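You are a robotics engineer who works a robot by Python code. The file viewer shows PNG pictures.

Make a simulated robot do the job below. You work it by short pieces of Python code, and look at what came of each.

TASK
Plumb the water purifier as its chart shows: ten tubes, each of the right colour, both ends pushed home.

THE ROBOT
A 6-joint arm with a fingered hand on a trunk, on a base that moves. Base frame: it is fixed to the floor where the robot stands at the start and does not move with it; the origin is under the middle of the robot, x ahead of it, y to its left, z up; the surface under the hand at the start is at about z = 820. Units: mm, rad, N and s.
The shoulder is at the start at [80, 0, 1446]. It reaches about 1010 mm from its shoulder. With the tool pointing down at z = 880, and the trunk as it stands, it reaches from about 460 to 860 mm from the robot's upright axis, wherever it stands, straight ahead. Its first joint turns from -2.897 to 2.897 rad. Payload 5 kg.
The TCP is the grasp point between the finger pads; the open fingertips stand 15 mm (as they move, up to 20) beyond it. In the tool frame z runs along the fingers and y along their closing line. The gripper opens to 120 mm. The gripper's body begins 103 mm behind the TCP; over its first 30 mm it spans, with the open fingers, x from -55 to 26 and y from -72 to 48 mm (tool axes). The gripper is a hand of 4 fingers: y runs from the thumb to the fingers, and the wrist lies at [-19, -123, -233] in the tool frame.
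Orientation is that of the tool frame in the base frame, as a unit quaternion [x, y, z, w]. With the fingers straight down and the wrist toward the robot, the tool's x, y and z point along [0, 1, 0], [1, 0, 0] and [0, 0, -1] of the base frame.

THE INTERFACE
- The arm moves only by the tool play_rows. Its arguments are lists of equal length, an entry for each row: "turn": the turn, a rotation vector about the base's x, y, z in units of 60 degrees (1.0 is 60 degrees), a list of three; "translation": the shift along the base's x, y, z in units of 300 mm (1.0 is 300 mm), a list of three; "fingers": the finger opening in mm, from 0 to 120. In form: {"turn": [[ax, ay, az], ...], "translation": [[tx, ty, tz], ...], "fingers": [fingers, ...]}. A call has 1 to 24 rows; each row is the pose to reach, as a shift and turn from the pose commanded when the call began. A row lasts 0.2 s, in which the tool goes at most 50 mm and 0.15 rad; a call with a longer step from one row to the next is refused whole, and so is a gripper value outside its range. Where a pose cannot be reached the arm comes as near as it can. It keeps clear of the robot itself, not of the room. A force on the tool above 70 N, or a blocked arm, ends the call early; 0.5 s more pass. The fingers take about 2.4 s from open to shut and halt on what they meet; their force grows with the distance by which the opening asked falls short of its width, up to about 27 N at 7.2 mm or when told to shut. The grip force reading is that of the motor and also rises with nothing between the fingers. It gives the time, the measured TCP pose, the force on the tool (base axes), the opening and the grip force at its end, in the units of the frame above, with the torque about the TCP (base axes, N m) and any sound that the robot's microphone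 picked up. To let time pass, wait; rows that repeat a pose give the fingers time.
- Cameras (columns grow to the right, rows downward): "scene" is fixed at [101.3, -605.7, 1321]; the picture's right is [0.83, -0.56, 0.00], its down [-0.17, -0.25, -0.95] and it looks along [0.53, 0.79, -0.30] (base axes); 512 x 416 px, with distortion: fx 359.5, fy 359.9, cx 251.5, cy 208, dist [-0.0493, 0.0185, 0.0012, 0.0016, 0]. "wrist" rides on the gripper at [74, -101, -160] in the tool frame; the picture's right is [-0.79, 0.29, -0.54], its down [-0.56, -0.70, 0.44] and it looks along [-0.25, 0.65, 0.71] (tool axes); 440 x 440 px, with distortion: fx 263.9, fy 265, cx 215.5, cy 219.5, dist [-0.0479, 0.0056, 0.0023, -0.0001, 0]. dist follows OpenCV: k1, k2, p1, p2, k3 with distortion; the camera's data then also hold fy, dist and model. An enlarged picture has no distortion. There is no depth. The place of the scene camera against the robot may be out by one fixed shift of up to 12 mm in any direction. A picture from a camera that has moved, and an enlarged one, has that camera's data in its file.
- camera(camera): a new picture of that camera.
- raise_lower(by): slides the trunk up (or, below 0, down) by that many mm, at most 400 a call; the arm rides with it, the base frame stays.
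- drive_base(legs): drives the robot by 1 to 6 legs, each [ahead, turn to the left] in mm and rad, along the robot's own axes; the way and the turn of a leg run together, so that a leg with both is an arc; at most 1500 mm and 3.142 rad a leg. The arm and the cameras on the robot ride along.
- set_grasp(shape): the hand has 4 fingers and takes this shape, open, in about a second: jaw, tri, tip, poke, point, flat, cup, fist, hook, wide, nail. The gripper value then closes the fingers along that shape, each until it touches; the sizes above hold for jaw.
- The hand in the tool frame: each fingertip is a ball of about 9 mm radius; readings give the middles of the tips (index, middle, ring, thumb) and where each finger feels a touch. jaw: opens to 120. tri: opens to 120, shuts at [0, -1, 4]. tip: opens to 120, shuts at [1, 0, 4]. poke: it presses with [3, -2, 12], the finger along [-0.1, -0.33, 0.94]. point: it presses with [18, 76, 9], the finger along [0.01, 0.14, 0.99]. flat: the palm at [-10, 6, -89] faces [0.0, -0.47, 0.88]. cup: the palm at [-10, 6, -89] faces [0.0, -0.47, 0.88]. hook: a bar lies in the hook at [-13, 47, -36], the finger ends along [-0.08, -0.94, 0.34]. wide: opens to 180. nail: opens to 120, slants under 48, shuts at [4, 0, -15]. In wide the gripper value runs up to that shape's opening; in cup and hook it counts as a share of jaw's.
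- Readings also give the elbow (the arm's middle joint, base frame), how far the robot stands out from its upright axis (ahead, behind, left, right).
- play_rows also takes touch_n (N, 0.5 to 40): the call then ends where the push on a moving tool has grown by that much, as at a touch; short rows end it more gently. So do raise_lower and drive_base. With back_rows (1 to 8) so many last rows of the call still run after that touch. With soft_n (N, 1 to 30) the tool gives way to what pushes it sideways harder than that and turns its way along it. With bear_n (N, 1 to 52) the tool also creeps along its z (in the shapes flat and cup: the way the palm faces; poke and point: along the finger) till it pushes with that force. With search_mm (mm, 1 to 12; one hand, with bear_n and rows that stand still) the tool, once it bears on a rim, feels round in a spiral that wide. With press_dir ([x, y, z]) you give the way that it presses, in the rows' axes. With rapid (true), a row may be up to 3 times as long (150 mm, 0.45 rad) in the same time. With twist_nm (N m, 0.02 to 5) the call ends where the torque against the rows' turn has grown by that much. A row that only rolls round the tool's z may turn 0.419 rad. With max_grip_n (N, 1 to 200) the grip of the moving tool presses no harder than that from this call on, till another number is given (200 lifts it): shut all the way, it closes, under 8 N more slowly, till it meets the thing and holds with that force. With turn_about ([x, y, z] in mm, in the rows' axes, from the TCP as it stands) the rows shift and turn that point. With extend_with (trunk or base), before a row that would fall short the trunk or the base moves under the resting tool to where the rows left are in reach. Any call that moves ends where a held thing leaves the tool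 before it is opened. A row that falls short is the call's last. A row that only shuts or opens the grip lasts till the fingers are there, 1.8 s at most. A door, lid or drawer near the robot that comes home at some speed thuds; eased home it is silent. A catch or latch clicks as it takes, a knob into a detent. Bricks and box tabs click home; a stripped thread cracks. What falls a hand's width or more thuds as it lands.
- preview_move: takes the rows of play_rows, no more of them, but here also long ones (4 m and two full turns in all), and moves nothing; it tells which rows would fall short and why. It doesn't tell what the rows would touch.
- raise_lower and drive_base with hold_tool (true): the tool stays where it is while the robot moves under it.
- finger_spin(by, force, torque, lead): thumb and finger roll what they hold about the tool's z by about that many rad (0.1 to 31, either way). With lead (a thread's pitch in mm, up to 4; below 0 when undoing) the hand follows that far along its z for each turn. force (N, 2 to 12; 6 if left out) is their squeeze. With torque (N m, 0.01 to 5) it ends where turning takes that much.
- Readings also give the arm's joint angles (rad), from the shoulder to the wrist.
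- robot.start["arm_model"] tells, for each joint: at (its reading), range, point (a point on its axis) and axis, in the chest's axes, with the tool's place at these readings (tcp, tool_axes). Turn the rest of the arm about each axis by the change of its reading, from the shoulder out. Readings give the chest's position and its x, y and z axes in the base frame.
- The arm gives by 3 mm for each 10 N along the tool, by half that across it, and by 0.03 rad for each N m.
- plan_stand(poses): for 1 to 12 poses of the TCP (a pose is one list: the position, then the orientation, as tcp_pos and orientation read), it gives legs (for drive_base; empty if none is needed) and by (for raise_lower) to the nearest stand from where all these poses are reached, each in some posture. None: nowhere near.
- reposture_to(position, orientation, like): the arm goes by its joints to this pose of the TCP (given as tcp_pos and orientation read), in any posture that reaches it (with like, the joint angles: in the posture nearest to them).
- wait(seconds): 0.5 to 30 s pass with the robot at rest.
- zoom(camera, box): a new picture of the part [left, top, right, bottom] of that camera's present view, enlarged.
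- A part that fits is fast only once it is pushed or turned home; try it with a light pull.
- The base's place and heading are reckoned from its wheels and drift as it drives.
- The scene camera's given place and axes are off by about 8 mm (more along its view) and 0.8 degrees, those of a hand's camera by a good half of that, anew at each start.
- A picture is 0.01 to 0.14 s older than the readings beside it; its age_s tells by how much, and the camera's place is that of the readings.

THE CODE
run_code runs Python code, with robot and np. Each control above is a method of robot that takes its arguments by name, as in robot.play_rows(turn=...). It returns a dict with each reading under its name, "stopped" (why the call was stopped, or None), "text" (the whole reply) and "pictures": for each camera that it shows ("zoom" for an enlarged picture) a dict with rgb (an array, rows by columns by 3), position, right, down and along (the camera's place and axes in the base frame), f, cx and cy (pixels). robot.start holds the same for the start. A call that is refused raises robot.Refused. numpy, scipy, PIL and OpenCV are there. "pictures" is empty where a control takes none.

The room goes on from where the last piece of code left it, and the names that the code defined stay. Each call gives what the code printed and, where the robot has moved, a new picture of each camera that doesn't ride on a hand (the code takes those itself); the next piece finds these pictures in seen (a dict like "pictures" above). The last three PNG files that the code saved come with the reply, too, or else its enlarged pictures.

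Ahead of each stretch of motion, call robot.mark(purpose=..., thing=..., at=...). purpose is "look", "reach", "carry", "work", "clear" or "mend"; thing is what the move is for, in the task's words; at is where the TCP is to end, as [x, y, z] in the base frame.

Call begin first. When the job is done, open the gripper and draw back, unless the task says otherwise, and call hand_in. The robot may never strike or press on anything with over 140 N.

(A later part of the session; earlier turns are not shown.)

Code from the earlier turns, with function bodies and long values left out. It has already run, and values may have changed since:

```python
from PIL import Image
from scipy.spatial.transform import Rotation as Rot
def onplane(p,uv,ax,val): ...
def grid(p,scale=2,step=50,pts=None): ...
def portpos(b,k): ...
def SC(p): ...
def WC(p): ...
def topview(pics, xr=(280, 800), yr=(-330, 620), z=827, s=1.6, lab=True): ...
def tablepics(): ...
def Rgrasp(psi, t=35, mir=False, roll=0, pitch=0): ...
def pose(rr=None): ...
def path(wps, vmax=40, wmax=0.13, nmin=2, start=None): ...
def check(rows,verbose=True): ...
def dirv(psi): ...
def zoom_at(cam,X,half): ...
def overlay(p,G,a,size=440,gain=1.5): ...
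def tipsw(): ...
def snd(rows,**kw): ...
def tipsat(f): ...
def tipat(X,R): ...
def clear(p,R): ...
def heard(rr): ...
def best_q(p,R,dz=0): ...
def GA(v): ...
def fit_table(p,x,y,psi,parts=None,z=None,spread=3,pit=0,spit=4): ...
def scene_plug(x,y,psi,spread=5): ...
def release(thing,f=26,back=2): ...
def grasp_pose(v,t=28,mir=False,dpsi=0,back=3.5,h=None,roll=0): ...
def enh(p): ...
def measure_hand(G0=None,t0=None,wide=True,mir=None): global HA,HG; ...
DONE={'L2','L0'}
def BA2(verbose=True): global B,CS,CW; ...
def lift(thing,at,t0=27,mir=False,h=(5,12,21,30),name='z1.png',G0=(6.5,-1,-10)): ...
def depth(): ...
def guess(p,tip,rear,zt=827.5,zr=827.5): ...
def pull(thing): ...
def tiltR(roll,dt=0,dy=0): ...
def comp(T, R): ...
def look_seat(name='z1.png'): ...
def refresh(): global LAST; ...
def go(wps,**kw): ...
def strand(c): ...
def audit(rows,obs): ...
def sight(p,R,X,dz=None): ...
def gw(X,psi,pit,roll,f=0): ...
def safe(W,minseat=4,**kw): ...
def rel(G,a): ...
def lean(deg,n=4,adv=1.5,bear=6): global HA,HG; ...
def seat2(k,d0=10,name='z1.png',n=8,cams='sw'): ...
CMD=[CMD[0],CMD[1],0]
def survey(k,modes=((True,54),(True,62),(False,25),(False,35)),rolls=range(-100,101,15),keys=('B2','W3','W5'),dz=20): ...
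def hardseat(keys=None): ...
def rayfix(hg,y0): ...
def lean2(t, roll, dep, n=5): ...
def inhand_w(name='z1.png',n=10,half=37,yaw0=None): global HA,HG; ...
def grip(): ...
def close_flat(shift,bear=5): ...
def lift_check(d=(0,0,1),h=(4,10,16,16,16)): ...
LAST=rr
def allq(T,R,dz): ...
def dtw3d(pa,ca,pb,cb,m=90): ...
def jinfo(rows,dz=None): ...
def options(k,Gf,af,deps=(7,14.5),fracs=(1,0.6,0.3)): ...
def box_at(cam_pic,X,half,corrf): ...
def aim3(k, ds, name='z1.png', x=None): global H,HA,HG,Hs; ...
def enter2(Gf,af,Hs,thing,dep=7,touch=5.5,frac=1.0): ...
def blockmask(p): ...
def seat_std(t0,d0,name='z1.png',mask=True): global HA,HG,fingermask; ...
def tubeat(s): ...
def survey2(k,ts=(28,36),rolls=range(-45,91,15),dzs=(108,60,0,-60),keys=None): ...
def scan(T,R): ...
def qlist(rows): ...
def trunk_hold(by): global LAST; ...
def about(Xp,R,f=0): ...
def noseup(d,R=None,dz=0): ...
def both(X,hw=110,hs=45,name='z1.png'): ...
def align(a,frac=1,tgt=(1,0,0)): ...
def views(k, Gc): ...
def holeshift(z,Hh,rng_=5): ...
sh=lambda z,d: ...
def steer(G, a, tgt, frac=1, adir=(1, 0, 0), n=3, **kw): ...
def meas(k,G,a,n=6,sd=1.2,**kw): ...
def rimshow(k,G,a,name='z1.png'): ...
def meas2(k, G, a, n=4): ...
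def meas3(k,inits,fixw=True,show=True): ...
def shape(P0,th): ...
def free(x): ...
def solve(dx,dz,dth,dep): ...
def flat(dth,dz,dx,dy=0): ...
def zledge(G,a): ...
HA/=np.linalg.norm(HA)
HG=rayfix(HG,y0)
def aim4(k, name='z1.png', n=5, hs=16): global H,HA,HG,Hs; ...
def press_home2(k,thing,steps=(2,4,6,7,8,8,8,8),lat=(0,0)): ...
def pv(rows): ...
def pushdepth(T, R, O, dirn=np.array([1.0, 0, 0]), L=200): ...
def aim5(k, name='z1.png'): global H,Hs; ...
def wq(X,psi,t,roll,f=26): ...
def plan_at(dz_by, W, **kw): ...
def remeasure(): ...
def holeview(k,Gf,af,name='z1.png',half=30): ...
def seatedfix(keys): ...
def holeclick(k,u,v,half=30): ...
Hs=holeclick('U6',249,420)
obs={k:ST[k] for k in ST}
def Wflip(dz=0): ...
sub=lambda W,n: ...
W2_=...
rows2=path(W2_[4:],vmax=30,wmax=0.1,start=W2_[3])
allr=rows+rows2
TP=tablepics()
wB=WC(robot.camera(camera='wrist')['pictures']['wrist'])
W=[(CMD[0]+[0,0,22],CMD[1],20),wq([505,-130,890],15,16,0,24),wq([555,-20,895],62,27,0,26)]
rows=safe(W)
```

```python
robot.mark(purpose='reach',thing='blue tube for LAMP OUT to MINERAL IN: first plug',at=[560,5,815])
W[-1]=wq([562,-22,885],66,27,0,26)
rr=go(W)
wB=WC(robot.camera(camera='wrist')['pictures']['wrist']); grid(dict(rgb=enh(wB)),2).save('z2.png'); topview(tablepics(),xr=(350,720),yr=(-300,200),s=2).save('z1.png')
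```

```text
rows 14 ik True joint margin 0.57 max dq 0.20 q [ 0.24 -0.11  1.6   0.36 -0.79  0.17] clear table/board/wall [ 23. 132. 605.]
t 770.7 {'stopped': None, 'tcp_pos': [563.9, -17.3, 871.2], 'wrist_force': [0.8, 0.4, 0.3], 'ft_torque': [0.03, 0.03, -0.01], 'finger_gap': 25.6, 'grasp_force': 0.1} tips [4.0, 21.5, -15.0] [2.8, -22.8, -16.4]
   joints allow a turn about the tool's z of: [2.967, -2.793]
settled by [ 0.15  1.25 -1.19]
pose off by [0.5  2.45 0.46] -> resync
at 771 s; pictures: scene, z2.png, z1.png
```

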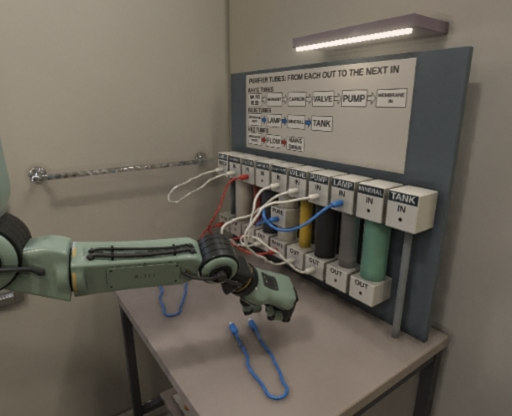

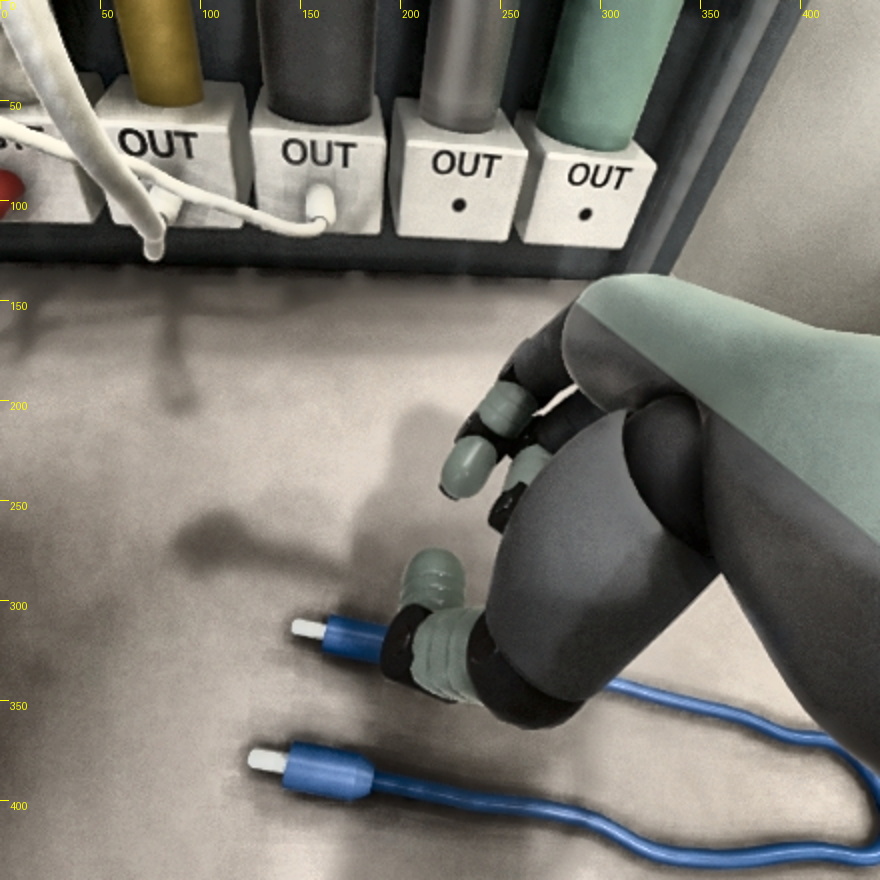

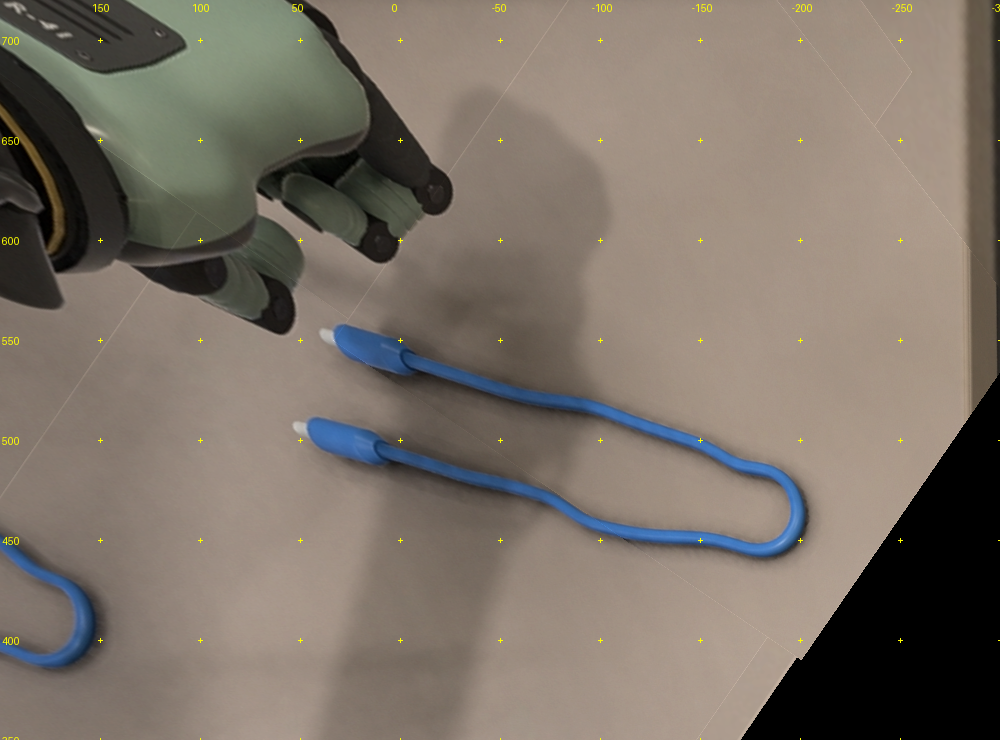

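```python
v1,sc,zp=scene_plug(543,8,72); v2,sc2,zp2=scene_plug(498,23,74)
zw=WC(zoom_at('wrist',np.array([522,20,827.]),60)); u1,s1=fit_table(zw,*v1[:3],parts=(0,2,3,4)); u2,s2=fit_table(zw,*v2[:3]); print(u1,s1,u2,s2)
Image.fromarray(np.hstack([np.array(overlay(zp,*GA(v1))),np.array(overlay(zw,*GA(u1))),np.array(overlay(zw,*GA(u2)))])).save('z1.png')
H=portpos(B,'L7'); survey2('L7',ts=(26,),rolls=range(-15,91,15),dzs=(95,40,-40))
```

```text
scene plug [543.43   7.41  74.09   0.6 ] score 0.88
scene plug [497.9   20.51  75.39   0.51] score 0.85
[544.5    9.12  74.93  -0.41] 0.8605874010465008 [498.98  22.34  75.17  -0.72] 0.9244426865327915
L7 26 -15 [ 70.   9. 455.] seat 11(6) B2 -48(17) W3 -9(17) W5 -16(17) W4 10(17) [(95, 0.62, 0.72), (40, 0.69, 0.62), (-40, 0.55, 0.49)]
L7 26 0 [ 81.   7. 498.] seat 15(5) B2 -43(17) W4 -37(17) [(95, 0.83, 0.76), (40, 0.7, 0.63), (-40, 0.52, 0.46)]
L7 26 15 [ 72.   7. 551.] seat -8(18) B2 -20(16) W4 -28(17) [(95, 0.84, 0.78), (40, 0.69, 0.63), (-40, 0.49, 0.42)]
L7 26 30 [ 63.   8. 608.] seat -3(18) B2 -28(16) [(95, 0.84, 0.77), (40, 0.68, 0.61), (-40, 0.46, 0.39)]
L7 26 45 [ 56.   9. 666.] seat 25(18) B2 2(16) [(95, 0.84, 0.76), (40, 0.67, 0.6), (-40, 0.45, 0.38)]
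L7 26 60 [ 43.   9. 709.] seat 51(5) [(95, 0.84, 0.74), (40, 0.67, 0.59), (-40, 0.46, 0.38)]
L7 26 75 [ 30.  10. 720.] seat 58(1) [(95, 0.56, 0.72), (40, 0.67, 0.58), (-40, 0.47, 0.39)]
L7 26 90 [ 19.  10. 729.] seat 63(0) [(40, 0.5, 0.56), (-40, 0.49, 0.4)]
at 771 s; pictures: z1.png
```

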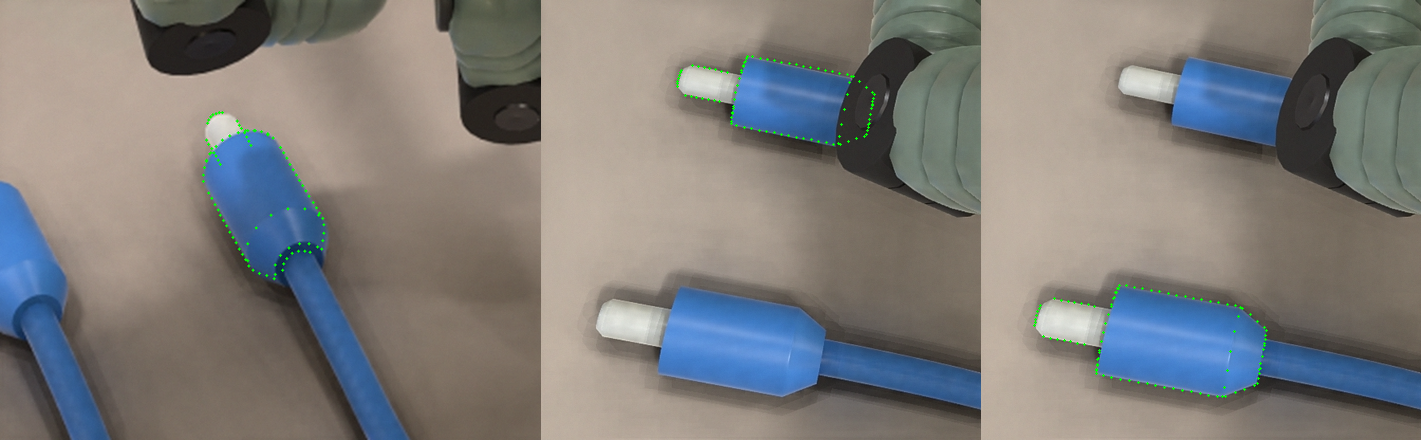

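```python
v=u1.copy(); G,_=GA(v); a_=dirv(v[2]); lat=np.cross(a_,[0,0,1]); Rg=Rgrasp(v[2],27,False,0)
def thumb_at(ax,l,h,f=66): X=G+ax*a_+l*lat; X[2]=h; return (*comp(X-Rg@tipsat(f)[1],Rg),f)
W=[thumb_at(0,-23.5,866,60),thumb_at(2,-23.5,848),thumb_at(2,-23.5,833.5)]
robot.mark(purpose='work',thing='second plug of the blue tube, pushed aside to make room for the thumb',at=thumb_at(2,-56,833)[0].tolist())
rows=path(W,vmax=16); assert check(rows); print(pv(rows)); rr=snd(rows+[rows[-1]]); refresh(); print(tipsw()); rel(G,a_)
zw,zs=both(G-23*lat,hw=60,hs=25)
```

```text
rows 7 ik True joint margin 0.96 max dq 0.08 q [ 0.24 -0.06  1.44  0.53 -0.75 -0.09] clear table/board/wall [ 19. 126. 646.]
every row is in reach
t 772.6 {'stopped': None, 'tcp_pos': [563.8, 3.6, 833.1], 'wrist_force': [-0.5, 0.1, -0.6], 'ft_torque': [0.0, -0.02, -0.01], 'finger_gap': 65.3, 'grasp_force': 0.1} tips [0.2, 41.7, -0.1] [-1.4, -42.2, -1.3]
   joints allow a turn about the tool's z of: [2.793, -1.571]
[[605.04  -6.57 832.69]
 [523.52  13.34 833.47]]
tips along/side/up [[0.6, -62.5, 5.1], [-1.4, 21.4, 5.9]]
at 773 s; pictures: scene, z1.png
```

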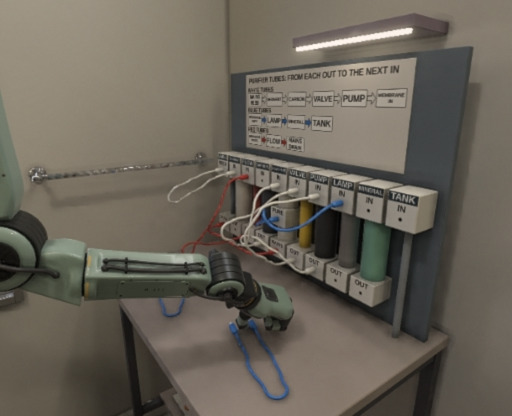

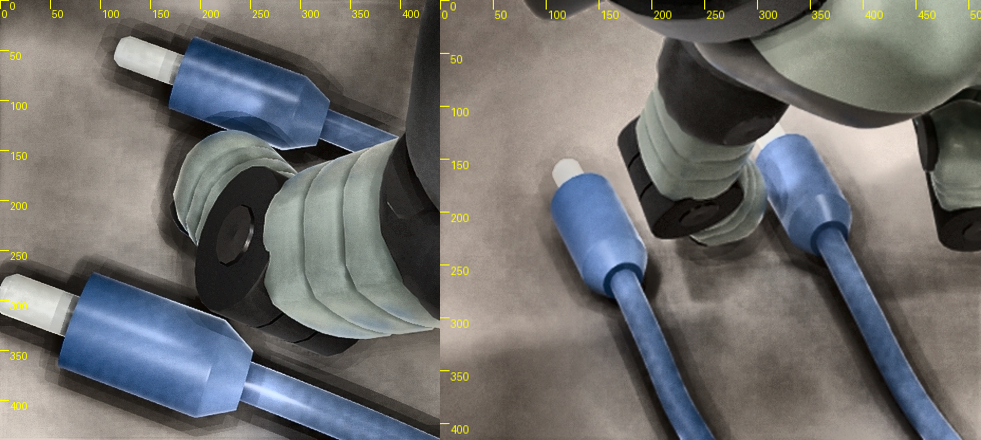

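```python
p0=CMD[0].copy()
rr=snd([(p0-lat*s+a_*3*min(1,s/8)-[0,0,1.5],CMD[1],66) for s in (4,9,14,19,24,29,33,35)],touch_n=5); refresh(); rel(G,a_)
zw,zs=both(G-35*lat,hw=70,hs=25)
```

```text
t 774.7 {'stopped': None, 'tcp_pos': [529.7, 16.9, 832.6], 'wrist_force': [0.5, -1.1, 1.1], 'ft_torque': [-0.01, -0.02, -0.03], 'finger_gap': 65.3, 'grasp_force': 0.1} tips [0.2, 41.7, -0.1] [-1.1, -43.1, -2.2]
   touch: [[-7.0, 41.5, 8.4], -, -, [-5.7, -47.0, 8.3]] | joints allow a turn about the tool's z of: [3.142, -2.094]
tips along/side/up [[4.9, -26.3, 3.5], [2.9, 58.5, 5.2]]
at 775 s; pictures: scene, z1.png
```

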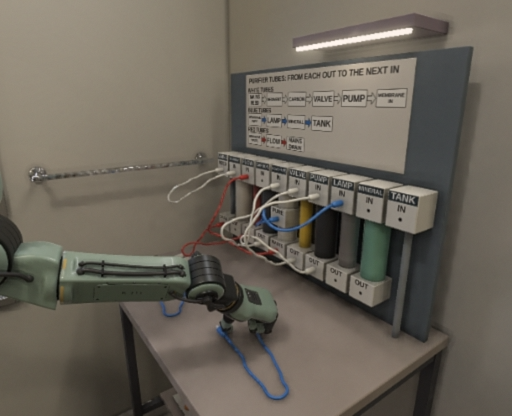

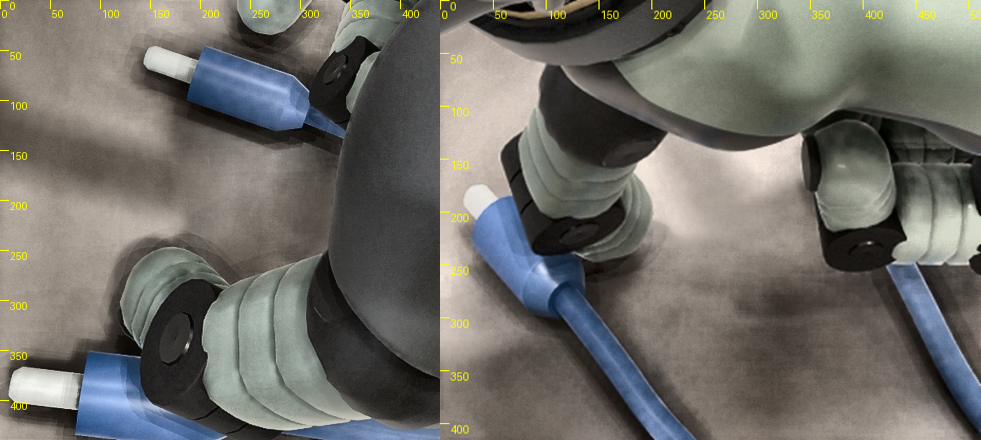

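```python
zw=WC(zoom_at('wrist',G,40)); v,sc=fit_table(zw,*u1[:3],spread=2); print(v,sc)
robot.mark(purpose='reach',thing='blue tube for LAMP OUT to MINERAL IN: first plug',at=[545,10,815])
Tg,Rg=grasp_pose(v,t=27,back=1.8); Tc,Rc=comp(Tg,Rg)
rows=[(CMD[0]+lat*6+[0,0,2],Rc,60),(Tc+[0,0,19],Rc,49),(Tc+[0,0,17],Rc,38),(Tc+[0,0,14],Rc,27),(Tc+[0,0,10],Rc,26),(Tc+[0,0,6],Rc,26),(Tc+[0,0,3],Rc,26),(Tc+[0,0,2],Rc,26)]
assert check(rows); rr=snd(rows); refresh(); rel(*GA(v)); print(tipsw()[:,2])
zw=WC(zoom_at('wrist',G,55)); v,sc=fit_table(zw,*v[:3],spread=2); print(v,sc); rel(*GA(v)); overlay(zw,*GA(v)).save('z1.png')
```

```text
[544.44  10.39  73.95  -0.  ] 0.9394147955688467
rows 8 ik True joint margin 1.02 max dq 0.03 q [ 0.22 -0.1   1.43  0.55 -0.69 -0.1 ] clear table/board/wall [  3. 146. 638.]
t 776.9 {'stopped': None, 'tcp_pos': [543.7, 12.5, 817.9], 'wrist_force': [0.0, -0.2, -0.6], 'ft_torque': [-0.03, 0.0, 0.0], 'finger_gap': 26.7, 'grasp_force': 0.1} tips [4.2, 22.7, -15.7] [2.9, -22.9, -17.6]
   joints allow a turn about the tool's z of: [2.793, -1.745]
tips along/side/up [[-1.5, -21.0, 6.2], [-3.6, 24.6, 7.2]]
[833.69 834.7 ]
[544.03   9.49  74.2   -0.08] 0.9655598804465443
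tips along/side/up [[-0.7, -21.2, 6.2], [-2.6, 24.4, 7.2]]
at 777 s; pictures: scene, z1.png
```

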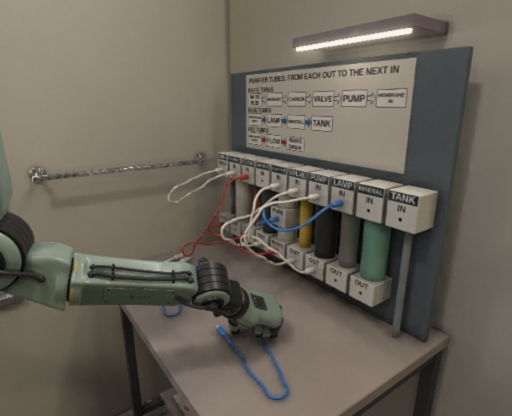

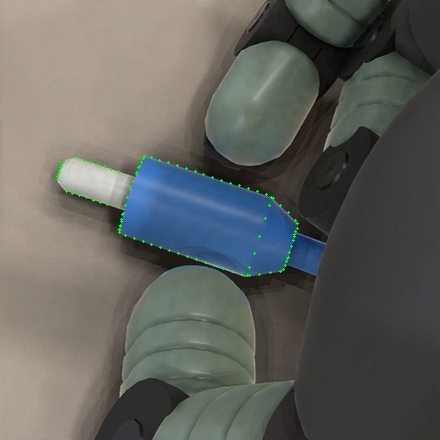

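```python
rr=close_flat(lat*1.2+[0,0,-4.0],bear=5)
lift('blue plug to LAMP OUT',H-[18,0,0],t0=27,G0=(6,-2,-12)); grip()
```

```text
on table [-2.0, 0.2, 6.4] [[-2.1, 16.5, -7.2], None, None, [-2.0, -24.7, -6.8]]
t 778.9 {'stopped': None, 'tcp_pos': [544.6, 10.8, 814.1], 'wrist_force': [-0.1, -0.1, 4.8], 'ft_torque': [-0.03, 0.01, -0.03], 'finger_gap': 12.8, 'grasp_force': 1.7} tips [5.2, 13.1, -13.7] [3.3, -18.0, -16.9]
   mean force: [-1.55, 0.29, 5.43] | touch: [[-1.0, 11.8, -8.7], -, -, [-0.9, -16.2, -8.5]] | joints allow a turn about the tool's z of: [2.793, -1.571]
t 779.8 {'stopped': None, 'tcp_pos': [544.4, 11.2, 814.2], 'wrist_force': [-0.8, 0.3, 3.9], 'ft_torque': [-0.01, 0.02, -0.01], 'finger_gap': 7.2, 'grasp_force': 26.7} tips [5.5, 10.1, -14.7] [2.7, -17.1, -17.8]
   mean force: [-0.19, 0.52, 3.85] | touch: [[5.4, 5.3, -13.9], -, -, [3.1, -10.8, -13.6]] | joints allow a turn about the tool's z of: [2.793, -1.571]
t 781.3 {'stopped': None, 'tcp_pos': [545.0, 11.5, 842.7], 'wrist_force': [-0.3, -0.7, -1.1], 'ft_torque': [0.04, 0.01, -0.01], 'finger_gap': 7.1, 'grasp_force': 12.6} tips [5.0, 10.8, -14.7] [3.3, -16.9, -16.9]
   touch: [[3.9, 5.0, -14.2], -, -, [2.7, -9.2, -14.8]] | joints allow a turn about the tool's z of: [3.142, -2.094]
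in hand G [  3.16  -1.3  -10.75] t/yaw 25.4/-3.7 inliers 139/142 others [(65, '10.5/-13.4', -6.0)] | tip [550.21  39.46 854.31] axis [0.21 0.98 0.03]
in hand [  3.2  -1.3 -10.7] t 25.4 yaw -3.7 back 1.7 off 4.5
at 781 s; pictures: scene, z1.png
```

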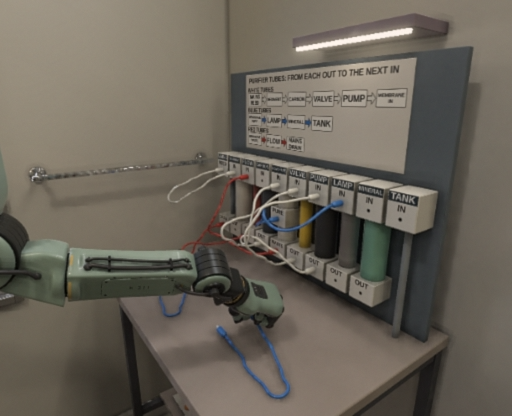

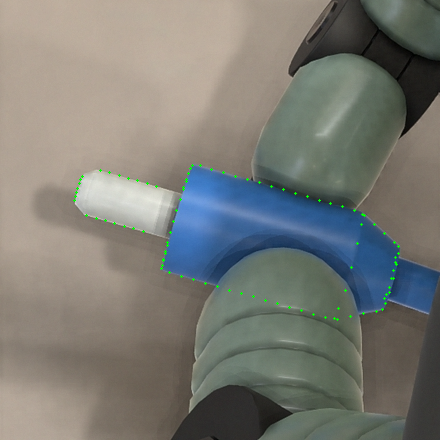

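```python
Ri=tiltR(52)
W=[gw([570,-15,878],55,0,16),gw([615,-40,897],28,0,38),gw([665,-49,907],6,0,50),(tipat(H-[12,0,0],Ri),Ri,0)]
rows=path(W+[(tipat(H+[14.5,0,0],Ri),Ri,0)],vmax=30); check(rows); audit(rows,obs); print(jinfo(rows),pv(rows))
zc=SC(zoom_at('scene',H,43)); dS,s1=holeshift(zc,H); print(dS,s1,sight(W[-1][0],Ri,H-[14,0,0]))
```

```text
rows 17 ik True joint margin 0.65 max dq 0.19 q [ 0.21  0.5   0.96  0.27 -1.21  1.66] clear table/board/wall [ 31.  -2. 627.]
audit (mm,row,part) {'B2': (19, 16, 16), 'W3': (156, 7, 18), 'W5': (58, 15, 5), 'R1': (356, 5, 5), 'R2': (203, 15, 5), 'W2': (388, 3, 18), 'W4': (45, 4, 18), 'seat': (50, 16, 5)} forearm low 1004
(np.float64(0.18535241891517434), np.float64(0.7772032669117296)) every row is in reach
[0.09 0.01 0.14] 1.1463239192962646 -6(29)
at 781 s; pictures: scene, 2290_zoom.png
```

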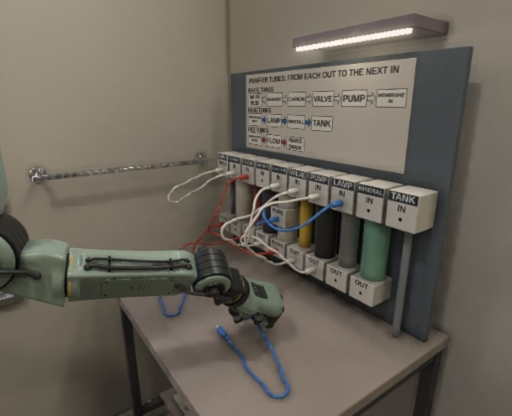

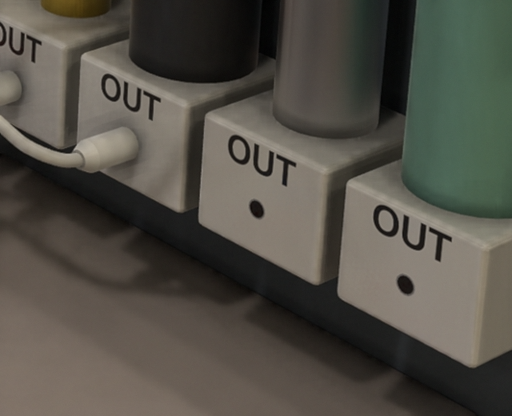

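```python
Ri=tiltR(52,2); W[-1]=(tipat(H-[13,0,0],Ri),Ri,0)
rows=safe(W,vmax=30); rr=go(W,vmax=30)
Gf,af=aim5('L7'); holeview('L7',Gf,af,name='z2.png'); options('L7',Gf,af)
```

```text
rows 16 ik True joint margin 0.65 max dq 0.19 q [ 0.22  0.39  1.13  0.26 -1.24  1.69] clear table/board/wall [ 31.  32. 627.]
seated plugs 52.0 board 32.0
rows 16 ik True joint margin 0.65 max dq 0.19 q [ 0.22  0.39  1.13  0.26 -1.24  1.69] clear table/board/wall [ 31.  32. 627.]
t 785.0 {'stopped': None, 'tcp_pos': [710.9, -41.2, 899.1], 'wrist_force': [0.4, 0.3, -0.8], 'ft_torque': [-0.02, 0.03, 0.04], 'finger_gap': 6.0, 'grasp_force': 12.4} tips [5.9, 10.9, -13.7] [3.8, -16.6, -17.2]
   touch: [[4.3, 4.5, -12.3], -, -, [4.7, -8.2, -12.5]] | joints allow a turn about the tool's z of: [0.698, -1.047]
settled by [ 1.45 -0.31  1.99]
holes [('L7', 0.56, [0.0, 0.1]), ('L8', 0.81, [-0.0, -0.2])] fix [ 0.16 -1.29  0.58] [-0.02 -0.03  0.02] sd [0.23 0.19 0.62]
in hand G [ 2.86 -0.99 -7.94] t/yaw 21.3/-2.6 inliers 128/134 others [(73, '11.1/-9.1', -4.3)] | tip [741.04 -50.2  908.58] axis [ 0.99 -0.09  0.05]
in hand [ 2.9 -1.  -7.9] t 21.3 yaw -2.6 back 2.1 off 7.3
TIP-HOLE [-12.25  -1.99  -0.26] axis deg [-5.4   2.92] seen ['L7', 'L8']
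camera [ 711.24 -115.59 1087.95]
1 7 [ 56.9  -4.1 701.2] [(18, -4.1), (5, 13.6), (1, 14.9)] seat 53(5) ([0.23, 0.51, 0.96, 0.27, -1.26, 1.58], 0.75)
1 14.5 [ 56.9 -11.6 701.2] [(18, -11.6), (5, 6.2), (1, 7.4)] seat 49(16) ([0.23, 0.54, 0.91, 0.27, -1.24, 1.58], 0.76)
0.6 7 [ 56.    2.8 696.2] [(18, 2.8), (5, 13.7), (1, 15.1)] seat 51(5) ([0.22, 0.48, 1.0, 0.27, -1.24, 1.62], 0.77)
0.6 14.5 [ 56.   -4.7 696.2] [(18, -4.7), (5, 6.2), (1, 7.6)] seat 51(16) ([0.22, 0.51, 0.95, 0.27, -1.22, 1.62], 0.78)
0.3 7 [ 55.2   7.9 692.4] [(18, 8.0), (5, 13.7), (1, 15.1)] seat 50(5) ([0.22, 0.47, 1.02, 0.26, -1.22, 1.65], 0.78)
0.3 14.5 [ 55.2   0.4 692.4] [(18, 0.5), (5, 6.2), (1, 7.6)] seat 50(5) ([0.22, 0.49, 0.98, 0.27, -1.21, 1.65], 0.8)
at 786 s; pictures: scene, z1.png, z2.png
```

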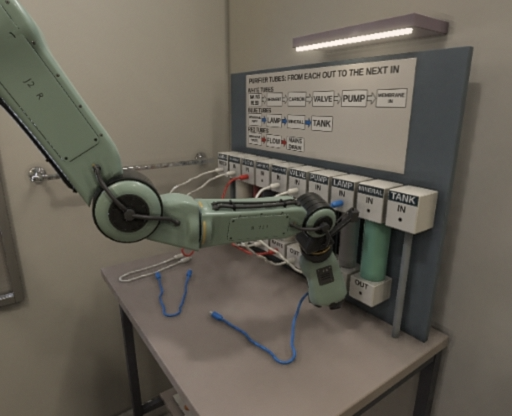

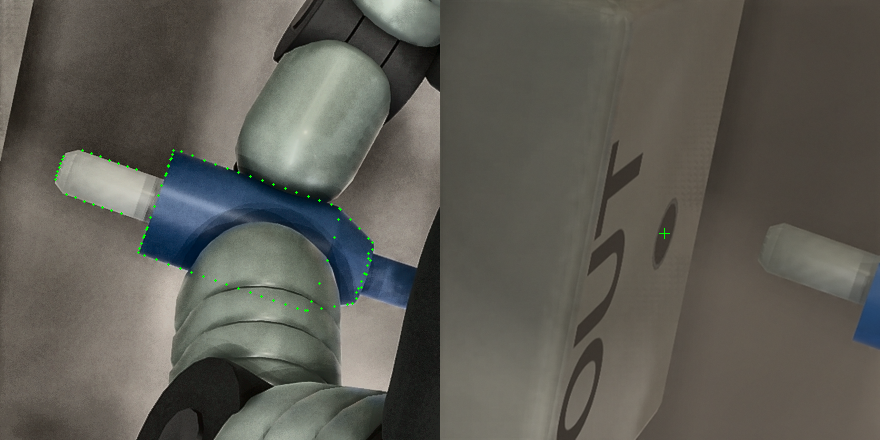

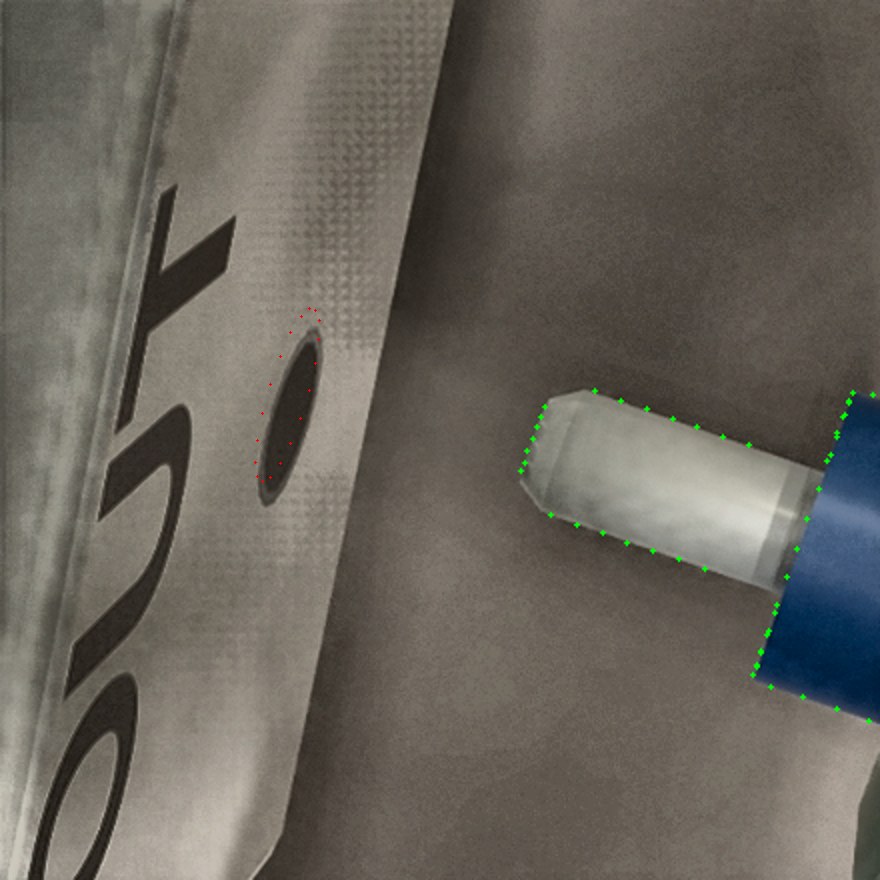

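```python
Hs0=Hs.copy(); zw,Gf,af=remeasure(); grip(); Hs=Hs0
rr=enter2(Gf,af,Hs,'blue plug into LAMP OUT',dep=6,touch=5.5,frac=0.5)
zw,Gf,af=measure_hand(); grip(); print('tip-hole',Gf+30*af-Hs)
overlay(dict(zw,rgb=enh(zw)),Gf,af,gain=1.0).resize((660,660)).save('z1.png')
```

```text
in hand G [ 2.87 -1.04 -7.99] t/yaw 21.3/-2.5 inliers 127/136 others [(80, '12.4/-8.3', -4.0)] | tip [741.03 -50.22 908.62] axis [ 0.99 -0.1   0.05]
in hand [ 2.9 -1.  -8. ] t 21.3 yaw -2.5 back 2.1 off 7.3
clearance at entry [ 54.9   5.2 693.2] home [ 54.9  -3.3 693.2] seated 49(5)
t 788.1 {'stopped': None, 'tcp_pos': [728.3, -40.5, 901.7], 'wrist_force': [-2.7, -1.2, -4.7], 'ft_torque': [0.08, 0.05, -0.05], 'finger_gap': 5.5, 'grasp_force': 26.1} tips [6.7, 11.0, -14.2] [4.6, -15.3, -16.7]
   touch: [[9.4, 5.1, -7.9], -, -, [4.9, -9.1, -10.3]] | joints allow a turn about the tool's z of: [0.524, -1.222]
depth by hand 7.7 tip-hole [7.68 0.49 0.33]
in hand G [ 0.63  0.95 -6.55] t/yaw 23.5/-0.5 inliers 114/137 others [(88, '17.4/-4.5', -6.1), (87, '29.2/3.4', -5.0)] | tip [759.44 -46.88 904.78] axis [ 1.   -0.04 -0.03]
in hand [ 0.6  1.  -6.6] t 23.5 yaw -0.5 back 0.8 off 9.4
tip-hole [ 6.14  1.33 -4.06]
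at 789 s; pictures: scene, z1.png
```

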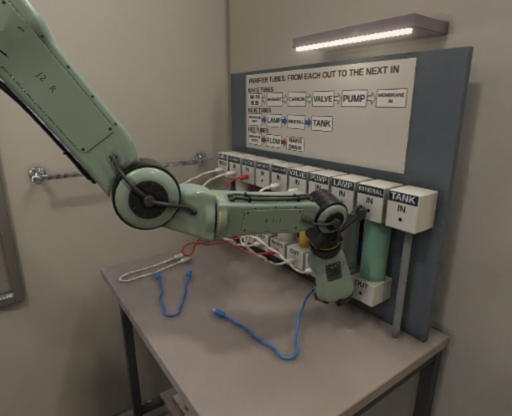

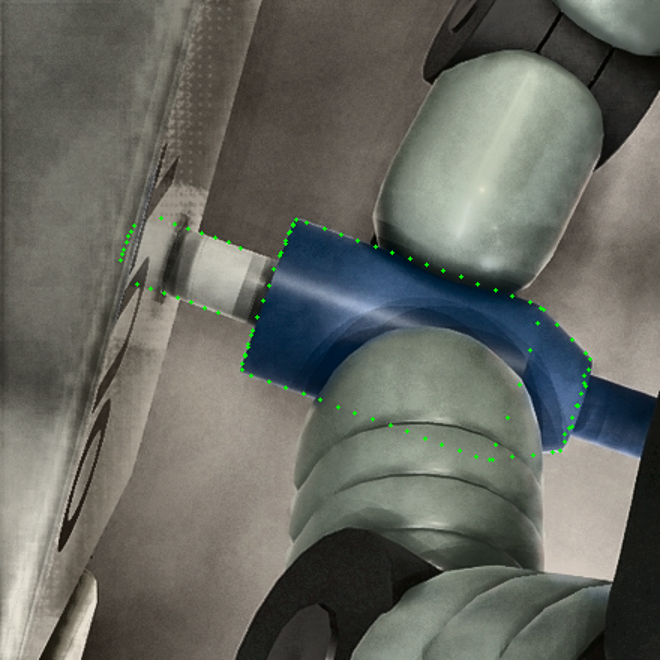

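```python
def press_lean(k,thing,dt,steps=(1.5,3.5,5.5,7.5,8.5,8.5,8.5,8.5),lat=(0,0),n=15):
    l=np.array([0,lat[0],lat[1]]); p0,R0_=CMD[0].copy(),CMD[1].copy(); pv_=HG-1.0*HA; rows=[]
    for i,dx in enumerate(steps):
        R=R0_@Rot.from_rotvec([0,np.radians(dt)*min(1,(i+1)/3),0]).as_matrix(); rows.append((p0+(R0_-R)@pv_+l+[dx,0,0],R,0))
    print('clear home',np.round(clear(*rows[-1][:2]),1),'z',R0_[:,2].round(2),'->',rows[-1][1][:,2].round(2)); assert clear(*rows[-1][:2])[1]>-1
    rr=snd(rows,bear_n=n,press_dir=[1,0,0]); print('depth %.1f'%depth()); ok=heard(rr)
    if ok:
        if -rr['wrist_force'][0]<10: snd([(CMD[0],CMD[1],0)]*3,bear_n=13,press_dir=[1,0,0]); print('depth %.1f'%depth())
        pull(thing); DONE.add(k)
    look_seat(); return ok
print(press_lean('L7','blue plug in LAMP OUT',4,lat=(-0.4,-1.6)))
```

```text
clear home [ 52.9   6.8 686.7] z [ 0.41  0.7  -0.58] -> [ 0.47  0.68 -0.56]
t 790.3 {'stopped': None, 'tcp_pos': [736.3, -42.4, 900.8], 'wrist_force': [-12.9, -0.8, 2.3], 'ft_torque': [-0.01, -0.16, -0.04], 'finger_gap': 6.8, 'grasp_force': 26.6} tips [5.4, 11.1, -13.8] [2.3, -14.8, -17.9]
   mean force: [-14.22, -0.27, 1.78] | touch: [[2.3, 4.8, -10.3], -, -, [2.0, -8.6, -11.5]] | joints allow a turn about the tool's z of: [0.524, -1.047]
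depth 10.3
False
at 790 s; pictures: scene, z1.png
```

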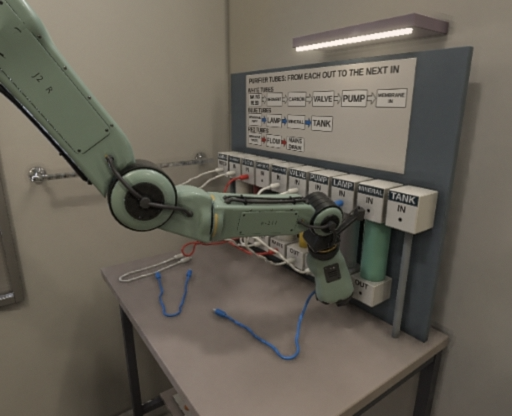

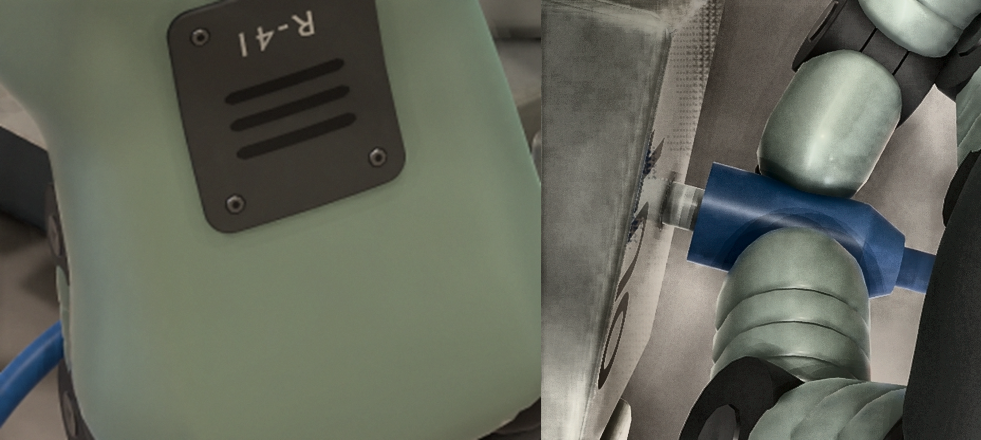

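```python
def circle_press(n=17,r=1.8,adv=5,N=9):
    F=np.array(LAST['wrist_force']); c=np.array([0,F[1],F[2]])*0.4; a0=np.arctan2(F[2],F[1]); p0=CMD[0].copy()
    offs=[c+r*np.array([0,np.cos(a0+t),np.sin(a0+t)])+[adv*min(1,(i+1)/5),0,0] for i,t in enumerate(np.linspace(0,2*np.pi,N-1))]+[c+[adv,0,0]]*3
    return snd([(p0+o,CMD[1],0) for o in offs],bear_n=n,press_dir=[1,0,0])
rr=circle_press(); print('depth %.1f'%depth())
if heard(rr): pull('blue plug in LAMP OUT'); DONE.add('L7')
look_seat()
```

```text
t 792.7 {'stopped': None, 'tcp_pos': [743.5, -43.3, 902.1], 'wrist_force': [-15.7, -0.3, 3.6], 'ft_torque': [-0.04, -0.07, -0.09], 'finger_gap': 6.6, 'grasp_force': 26.9} tips [5.4, 11.1, -13.8] [1.0, -15.0, -18.1]
   mean force: [-15.91, -1.17, 3.44] | touch: [[1.3, 5.1, -8.8], -, -, [1.0, -9.3, -11.1]] | joints allow a turn about the tool's z of: [0.524, -1.047] | heard: snap
depth 17.5
pull 0.5 N, hand moved -1.0
at 794 s; pictures: scene, z1.png
```

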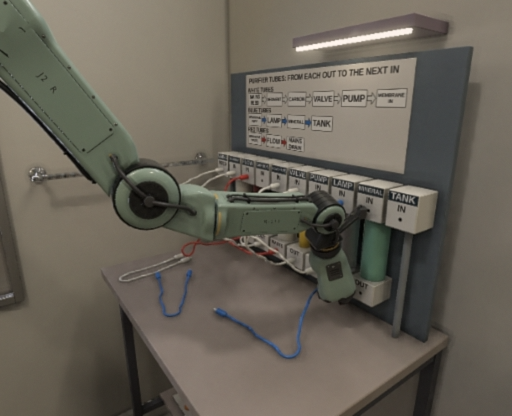

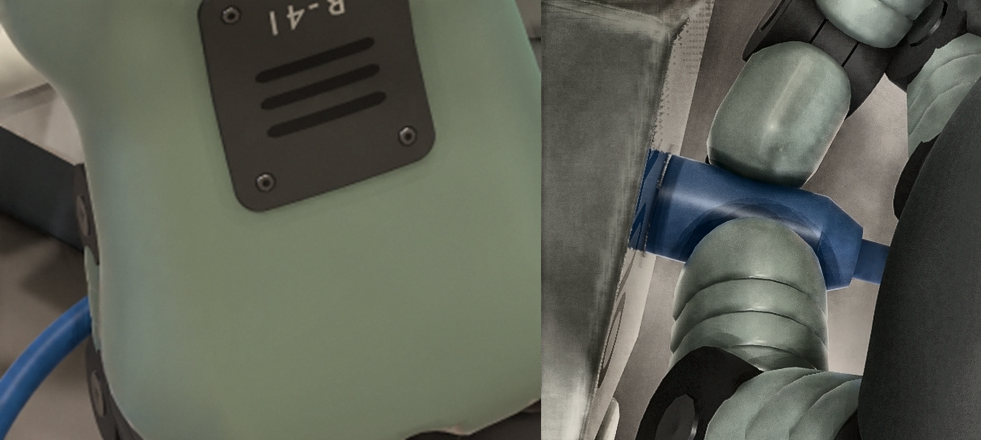

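```python
x0=pose()[0][0]; rr=snd([(CMD[0]-[2.4,0,0],CMD[1],0)]*2,quiet=True); print('pull',rr['wrist_force'],pose()[0][0]-x0); obs['seat']=hardseat()
s=SC(robot.camera(camera='scene')['pictures']['scene']); g=guess(s,(212,311),(225,316.5)); print(g)
v,sc,zp=scene_plug(*g); vB3=v; overlay(zp,*GA(v)).save('z1.png'); topview(tablepics(),xr=(350,720),yr=(-300,200),s=2).save('z2.png')
Tg,Rg=grasp_pose(v,t=27,back=1.8); print(best_q(Tg,Rg,95))
p_,R_=pose()
W=[(p_-20*R_[:,2]+[-8,0,0],R_,26),wq([650,-70,935],12,27,42),wq([555,-25,905],62,27,15),(Tg+[0,0,40],Rg,26)]
rows=path(W+[(Tg,Rg,26)]); check(rows); audit(rows[2:],obs); print(pv(rows))
```

```text
pull [4.1, -2.0, -2.5] -1.2000000000000455
(np.float64(504.1347255607734), np.float64(91.92809021145729), np.float64(110.20924501534634))
scene plug [510.77  96.32 105.6    0.38] score 0.89
([0.15, -0.03, 1.36, 0.77, -0.98, -0.6], 1.03)
rows 22 ik True joint margin 0.65 max dq 0.17 q [ 0.15 -0.03  1.35  0.77 -0.98 -0.6 ] clear table/board/wall [  1.  16. 578.]
audit (mm,row,part) {'B2': (36, 0, 15), 'W3': (82, 17, 4), 'W5': (76, 0, 5), 'R1': (258, 17, 3), 'R2': (129, 17, 3), 'W2': (339, 17, 3), 'W4': (18, 15, 4), 'seat': (17, 0, 0)} forearm low 974
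every row is in reach
at 794 s; pictures: scene, z1.png, z2.png
```

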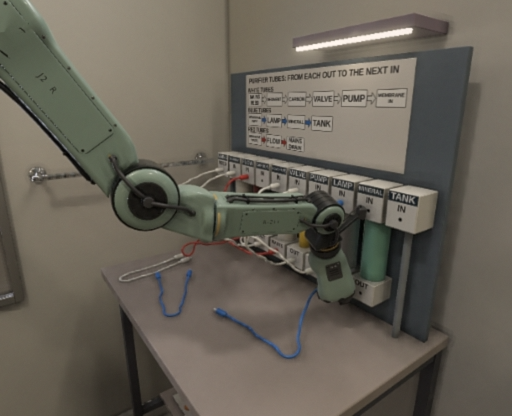

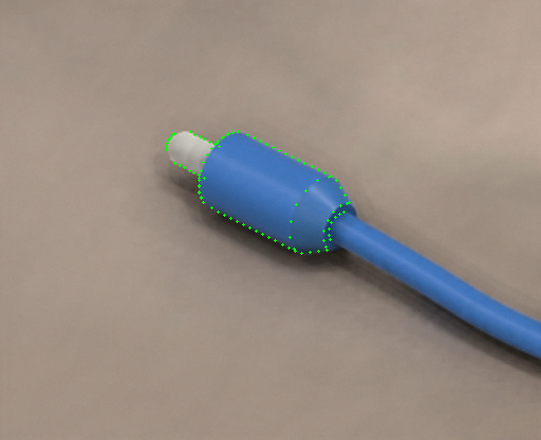

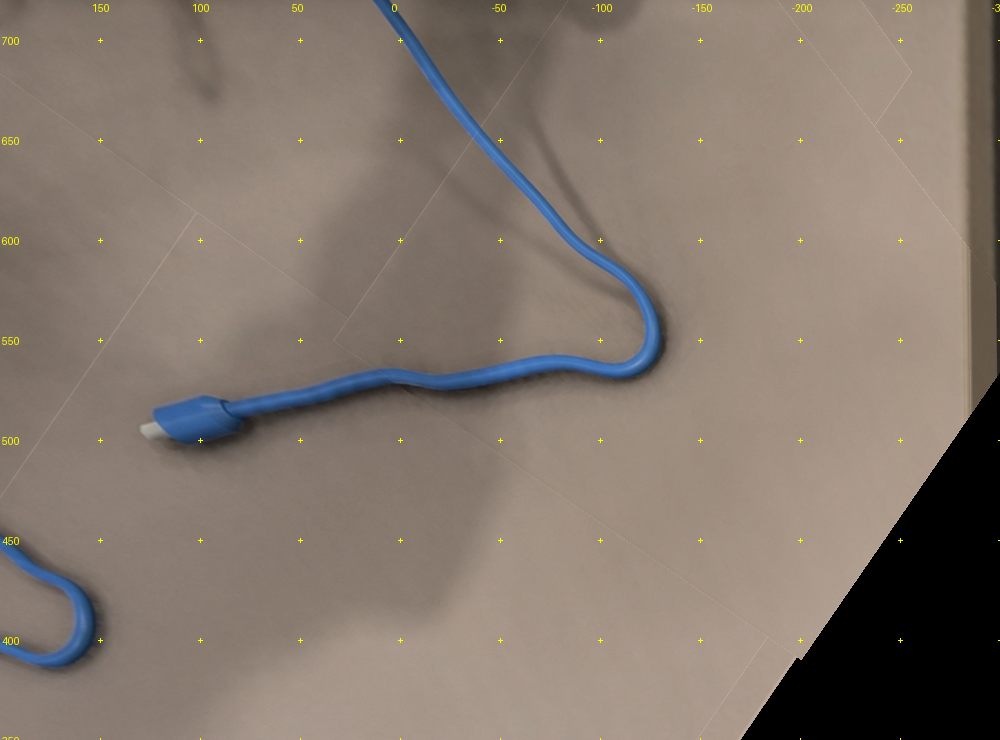

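```python
release('blue plug in LAMP OUT')
p_,R_=pose()
W=[(p_-20*R_[:,2]+[-8,0,0],R_,26),wq([650,-70,942],12,27,42),wq([555,-25,905],62,27,15),(Tg+[0,0,19],Rg,26)]
W.insert(3,(Tg+[6,-22,45],Rgrasp(98,27,False,2),26))
rows=path(W); check(rows); audit(rows[2:],dict(obs,own=strand(np.array([[721,-49,909],[680,-55,900],[630,-80,865],[580,-115,830]])))); print(pv(rows))
robot.mark(purpose='reach',thing='second plug of the LAMP OUT tube',at=Tg.tolist())
rr=go(W)
zw=WC(zoom_at('wrist',GA(vB3)[0],40)); v,sc=fit_table(zw,*vB3[:3],spread=2.5); print(v,sc); rel(*GA(v)); overlay(zw,*GA(v)).save('z1.png')
H=portpos(B,'U8'); survey2('U8',ts=(20,),rolls=range(-15,91,15),dzs=(95,))
```

```text
rows 19 ik True joint margin 0.63 max dq 0.15 q [ 0.15 -0.04  1.42  0.75 -1.02 -0.55] clear table/board/wall [ 20.  16. 578.]
audit (mm,row,part) {'B2': (41, 0, 7), 'W3': (92, 16, 4), 'W5': (80, 13, 3), 'R1': (259, 16, 3), 'R2': (132, 16, 3), 'W2': (348, 16, 4), 'W4': (22, 14, 4), 'seat': (48, 0, 0), 'own': (25, 0, 0)} forearm low 991
every row is in reach
rows 19 ik True joint margin 0.63 max dq 0.15 q [ 0.15 -0.04  1.42  0.75 -1.02 -0.55] clear table/board/wall [ 20.  16. 578.]
t 799.6 {'stopped': None, 'tcp_pos': [507.9, 96.8, 833.0], 'wrist_force': [0.1, 0.8, 0.4], 'ft_torque': [-0.04, -0.03, -0.01], 'finger_gap': 27.0, 'grasp_force': 0.0} tips [3.8, 23.4, -15.2] [3.1, -21.8, -15.7]
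   joints allow a turn about the tool's z of: [2.967, -1.396]
settled by [ 2.14  1.58 -1.08]
[512.02  98.72 105.06  -0.56] 0.8518191839527925
tips along/side/up [[-3.4, -21.5, 19.4], [-4.6, 23.7, 19.7]]
U8 20 -15 [270.   8. 529.] seat 10(6) [(95, 0.46, 0.41)]
U8 20 0 [282.   8. 576.] seat 15(5) [(95, 0.38, 0.32)]
U8 20 15 [277.   8. 631.] seat 20(5) [(95, 0.31, 0.24)]
U8 20 30 [268.   9. 690.] seat 29(5) [(95, 0.26, 0.18)]
U8 20 45 [259.   9. 717.] seat 40(5) [(95, 0.24, 0.15)]
U8 20 60 [244.   9. 727.] seat 51(5) [(95, 0.24, 0.15)]
U8 20 75 [230.   9. 737.] seat 58(1) [(95, 0.26, 0.16)]
U8 20 90 [220.   9. 746.] seat 62(0) [(95, 0.29, 0.18)]
at 800 s; pictures: scene, z1.png
```

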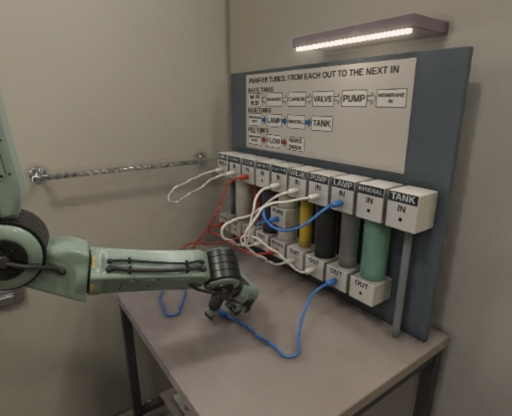

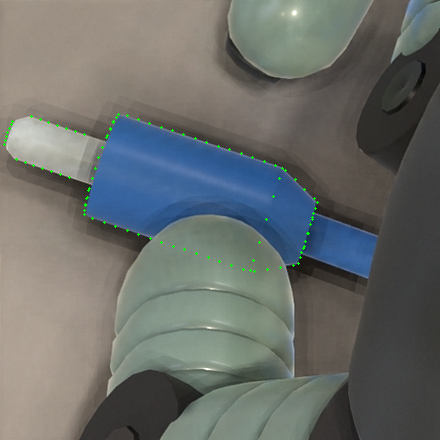

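```python
def table_grasp(v,thing,at,t=27,back=1.8):
    Tg,Rg=grasp_pose(v,t=t,back=back); Tc,Rc=comp(Tg,Rg); d=np.linalg.norm(Tc-CMD[0])
    rows=path([(Tc+[0,0,8],Rc,26),(Tc+[0,0,2.0],Rc,26)],vmax=12); assert check(rows); snd(rows,quiet=True); refresh(); G,a=GA(v); rel(G,a)
    tp=tipsw(); e2=np.cross([0,0,1],a); mid=tp.mean(0); sh_=-(mid-(G-back*a)); sh_+=e2*0.6; sh_[2]=829.9-mid[2]; print('shift',sh_)
    rr=close_flat(sh_,bear=5); lift(thing,at,t0=t,G0=(6,-2,-12)); grip()
table_grasp(v,'second blue plug to MINERAL IN',H-[18,0,0])
```

```text
rows 4 ik True joint margin 1.00 max dq 0.02 q [ 0.15 -0.03  1.36  0.77 -0.97 -0.58] clear table/board/wall [  5. 169. 575.]
tips along/side/up [[-1.9, -21.4, 4.9], [-2.9, 23.8, 5.1]]
shift [ 0.47  0.7  -2.79]
on table [-1.2, -0.8, 5.8] [[-2.0, 16.6, -6.9], None, None, [-2.1, -23.0, -7.2]]
t 802.6 {'stopped': None, 'tcp_pos': [509.3, 100.7, 814.4], 'wrist_force': [-1.4, 0.1, 5.6], 'ft_torque': [-0.03, 0.05, -0.02], 'finger_gap': 12.2, 'grasp_force': 1.9} tips [6.1, 13.0, -14.2] [4.6, -18.3, -16.9]
   mean force: [-1.63, -0.14, 4.97] | touch: [[3.1, 5.7, -12.0], -, -, [-1.5, -13.6, -9.2]] | joints allow a turn about the tool's z of: [2.793, -1.222]
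t 803.5 {'stopped': None, 'tcp_pos': [509.1, 99.7, 814.3], 'wrist_force': [-0.4, 1.3, 2.6], 'ft_torque': [-0.01, -0.02, -0.04], 'finger_gap': 7.9, 'grasp_force': 17.0} tips [4.8, 11.1, -14.3] [3.4, -16.6, -17.6]
   mean force: [-0.69, -0.09, 3.2] | touch: [[4.3, 4.8, -14.4], -, -, [2.5, -10.3, -15.0]] | joints allow a turn about the tool's z of: [2.793, -1.222]
t 804.8 {'stopped': None, 'tcp_pos': [508.4, 100.8, 844.0], 'wrist_force': [0.0, -0.3, 0.3], 'ft_torque': [-0.01, 0.01, -0.04], 'finger_gap': 7.1, 'grasp_force': 12.4} tips [4.8, 11.1, -14.3] [2.2, -16.7, -17.0]
   touch: [[3.8, 4.8, -13.6], -, -, [3.2, -9.5, -15.1]] | joints allow a turn about the tool's z of: [3.142, -1.571]
in hand G [  3.17  -1.24 -10.98] t/yaw 26.5/-4.1 inliers 138/139 others [(98, '20.9/-7.6', -10.7)] | tip [498.55 127.99 854.56] axis [-0.33  0.94  0.01]
in hand [  3.2  -1.2 -11. ] t 26.5 yaw -4.1 back 1.7 off 4.2
at 805 s; pictures: scene, z1.png
```

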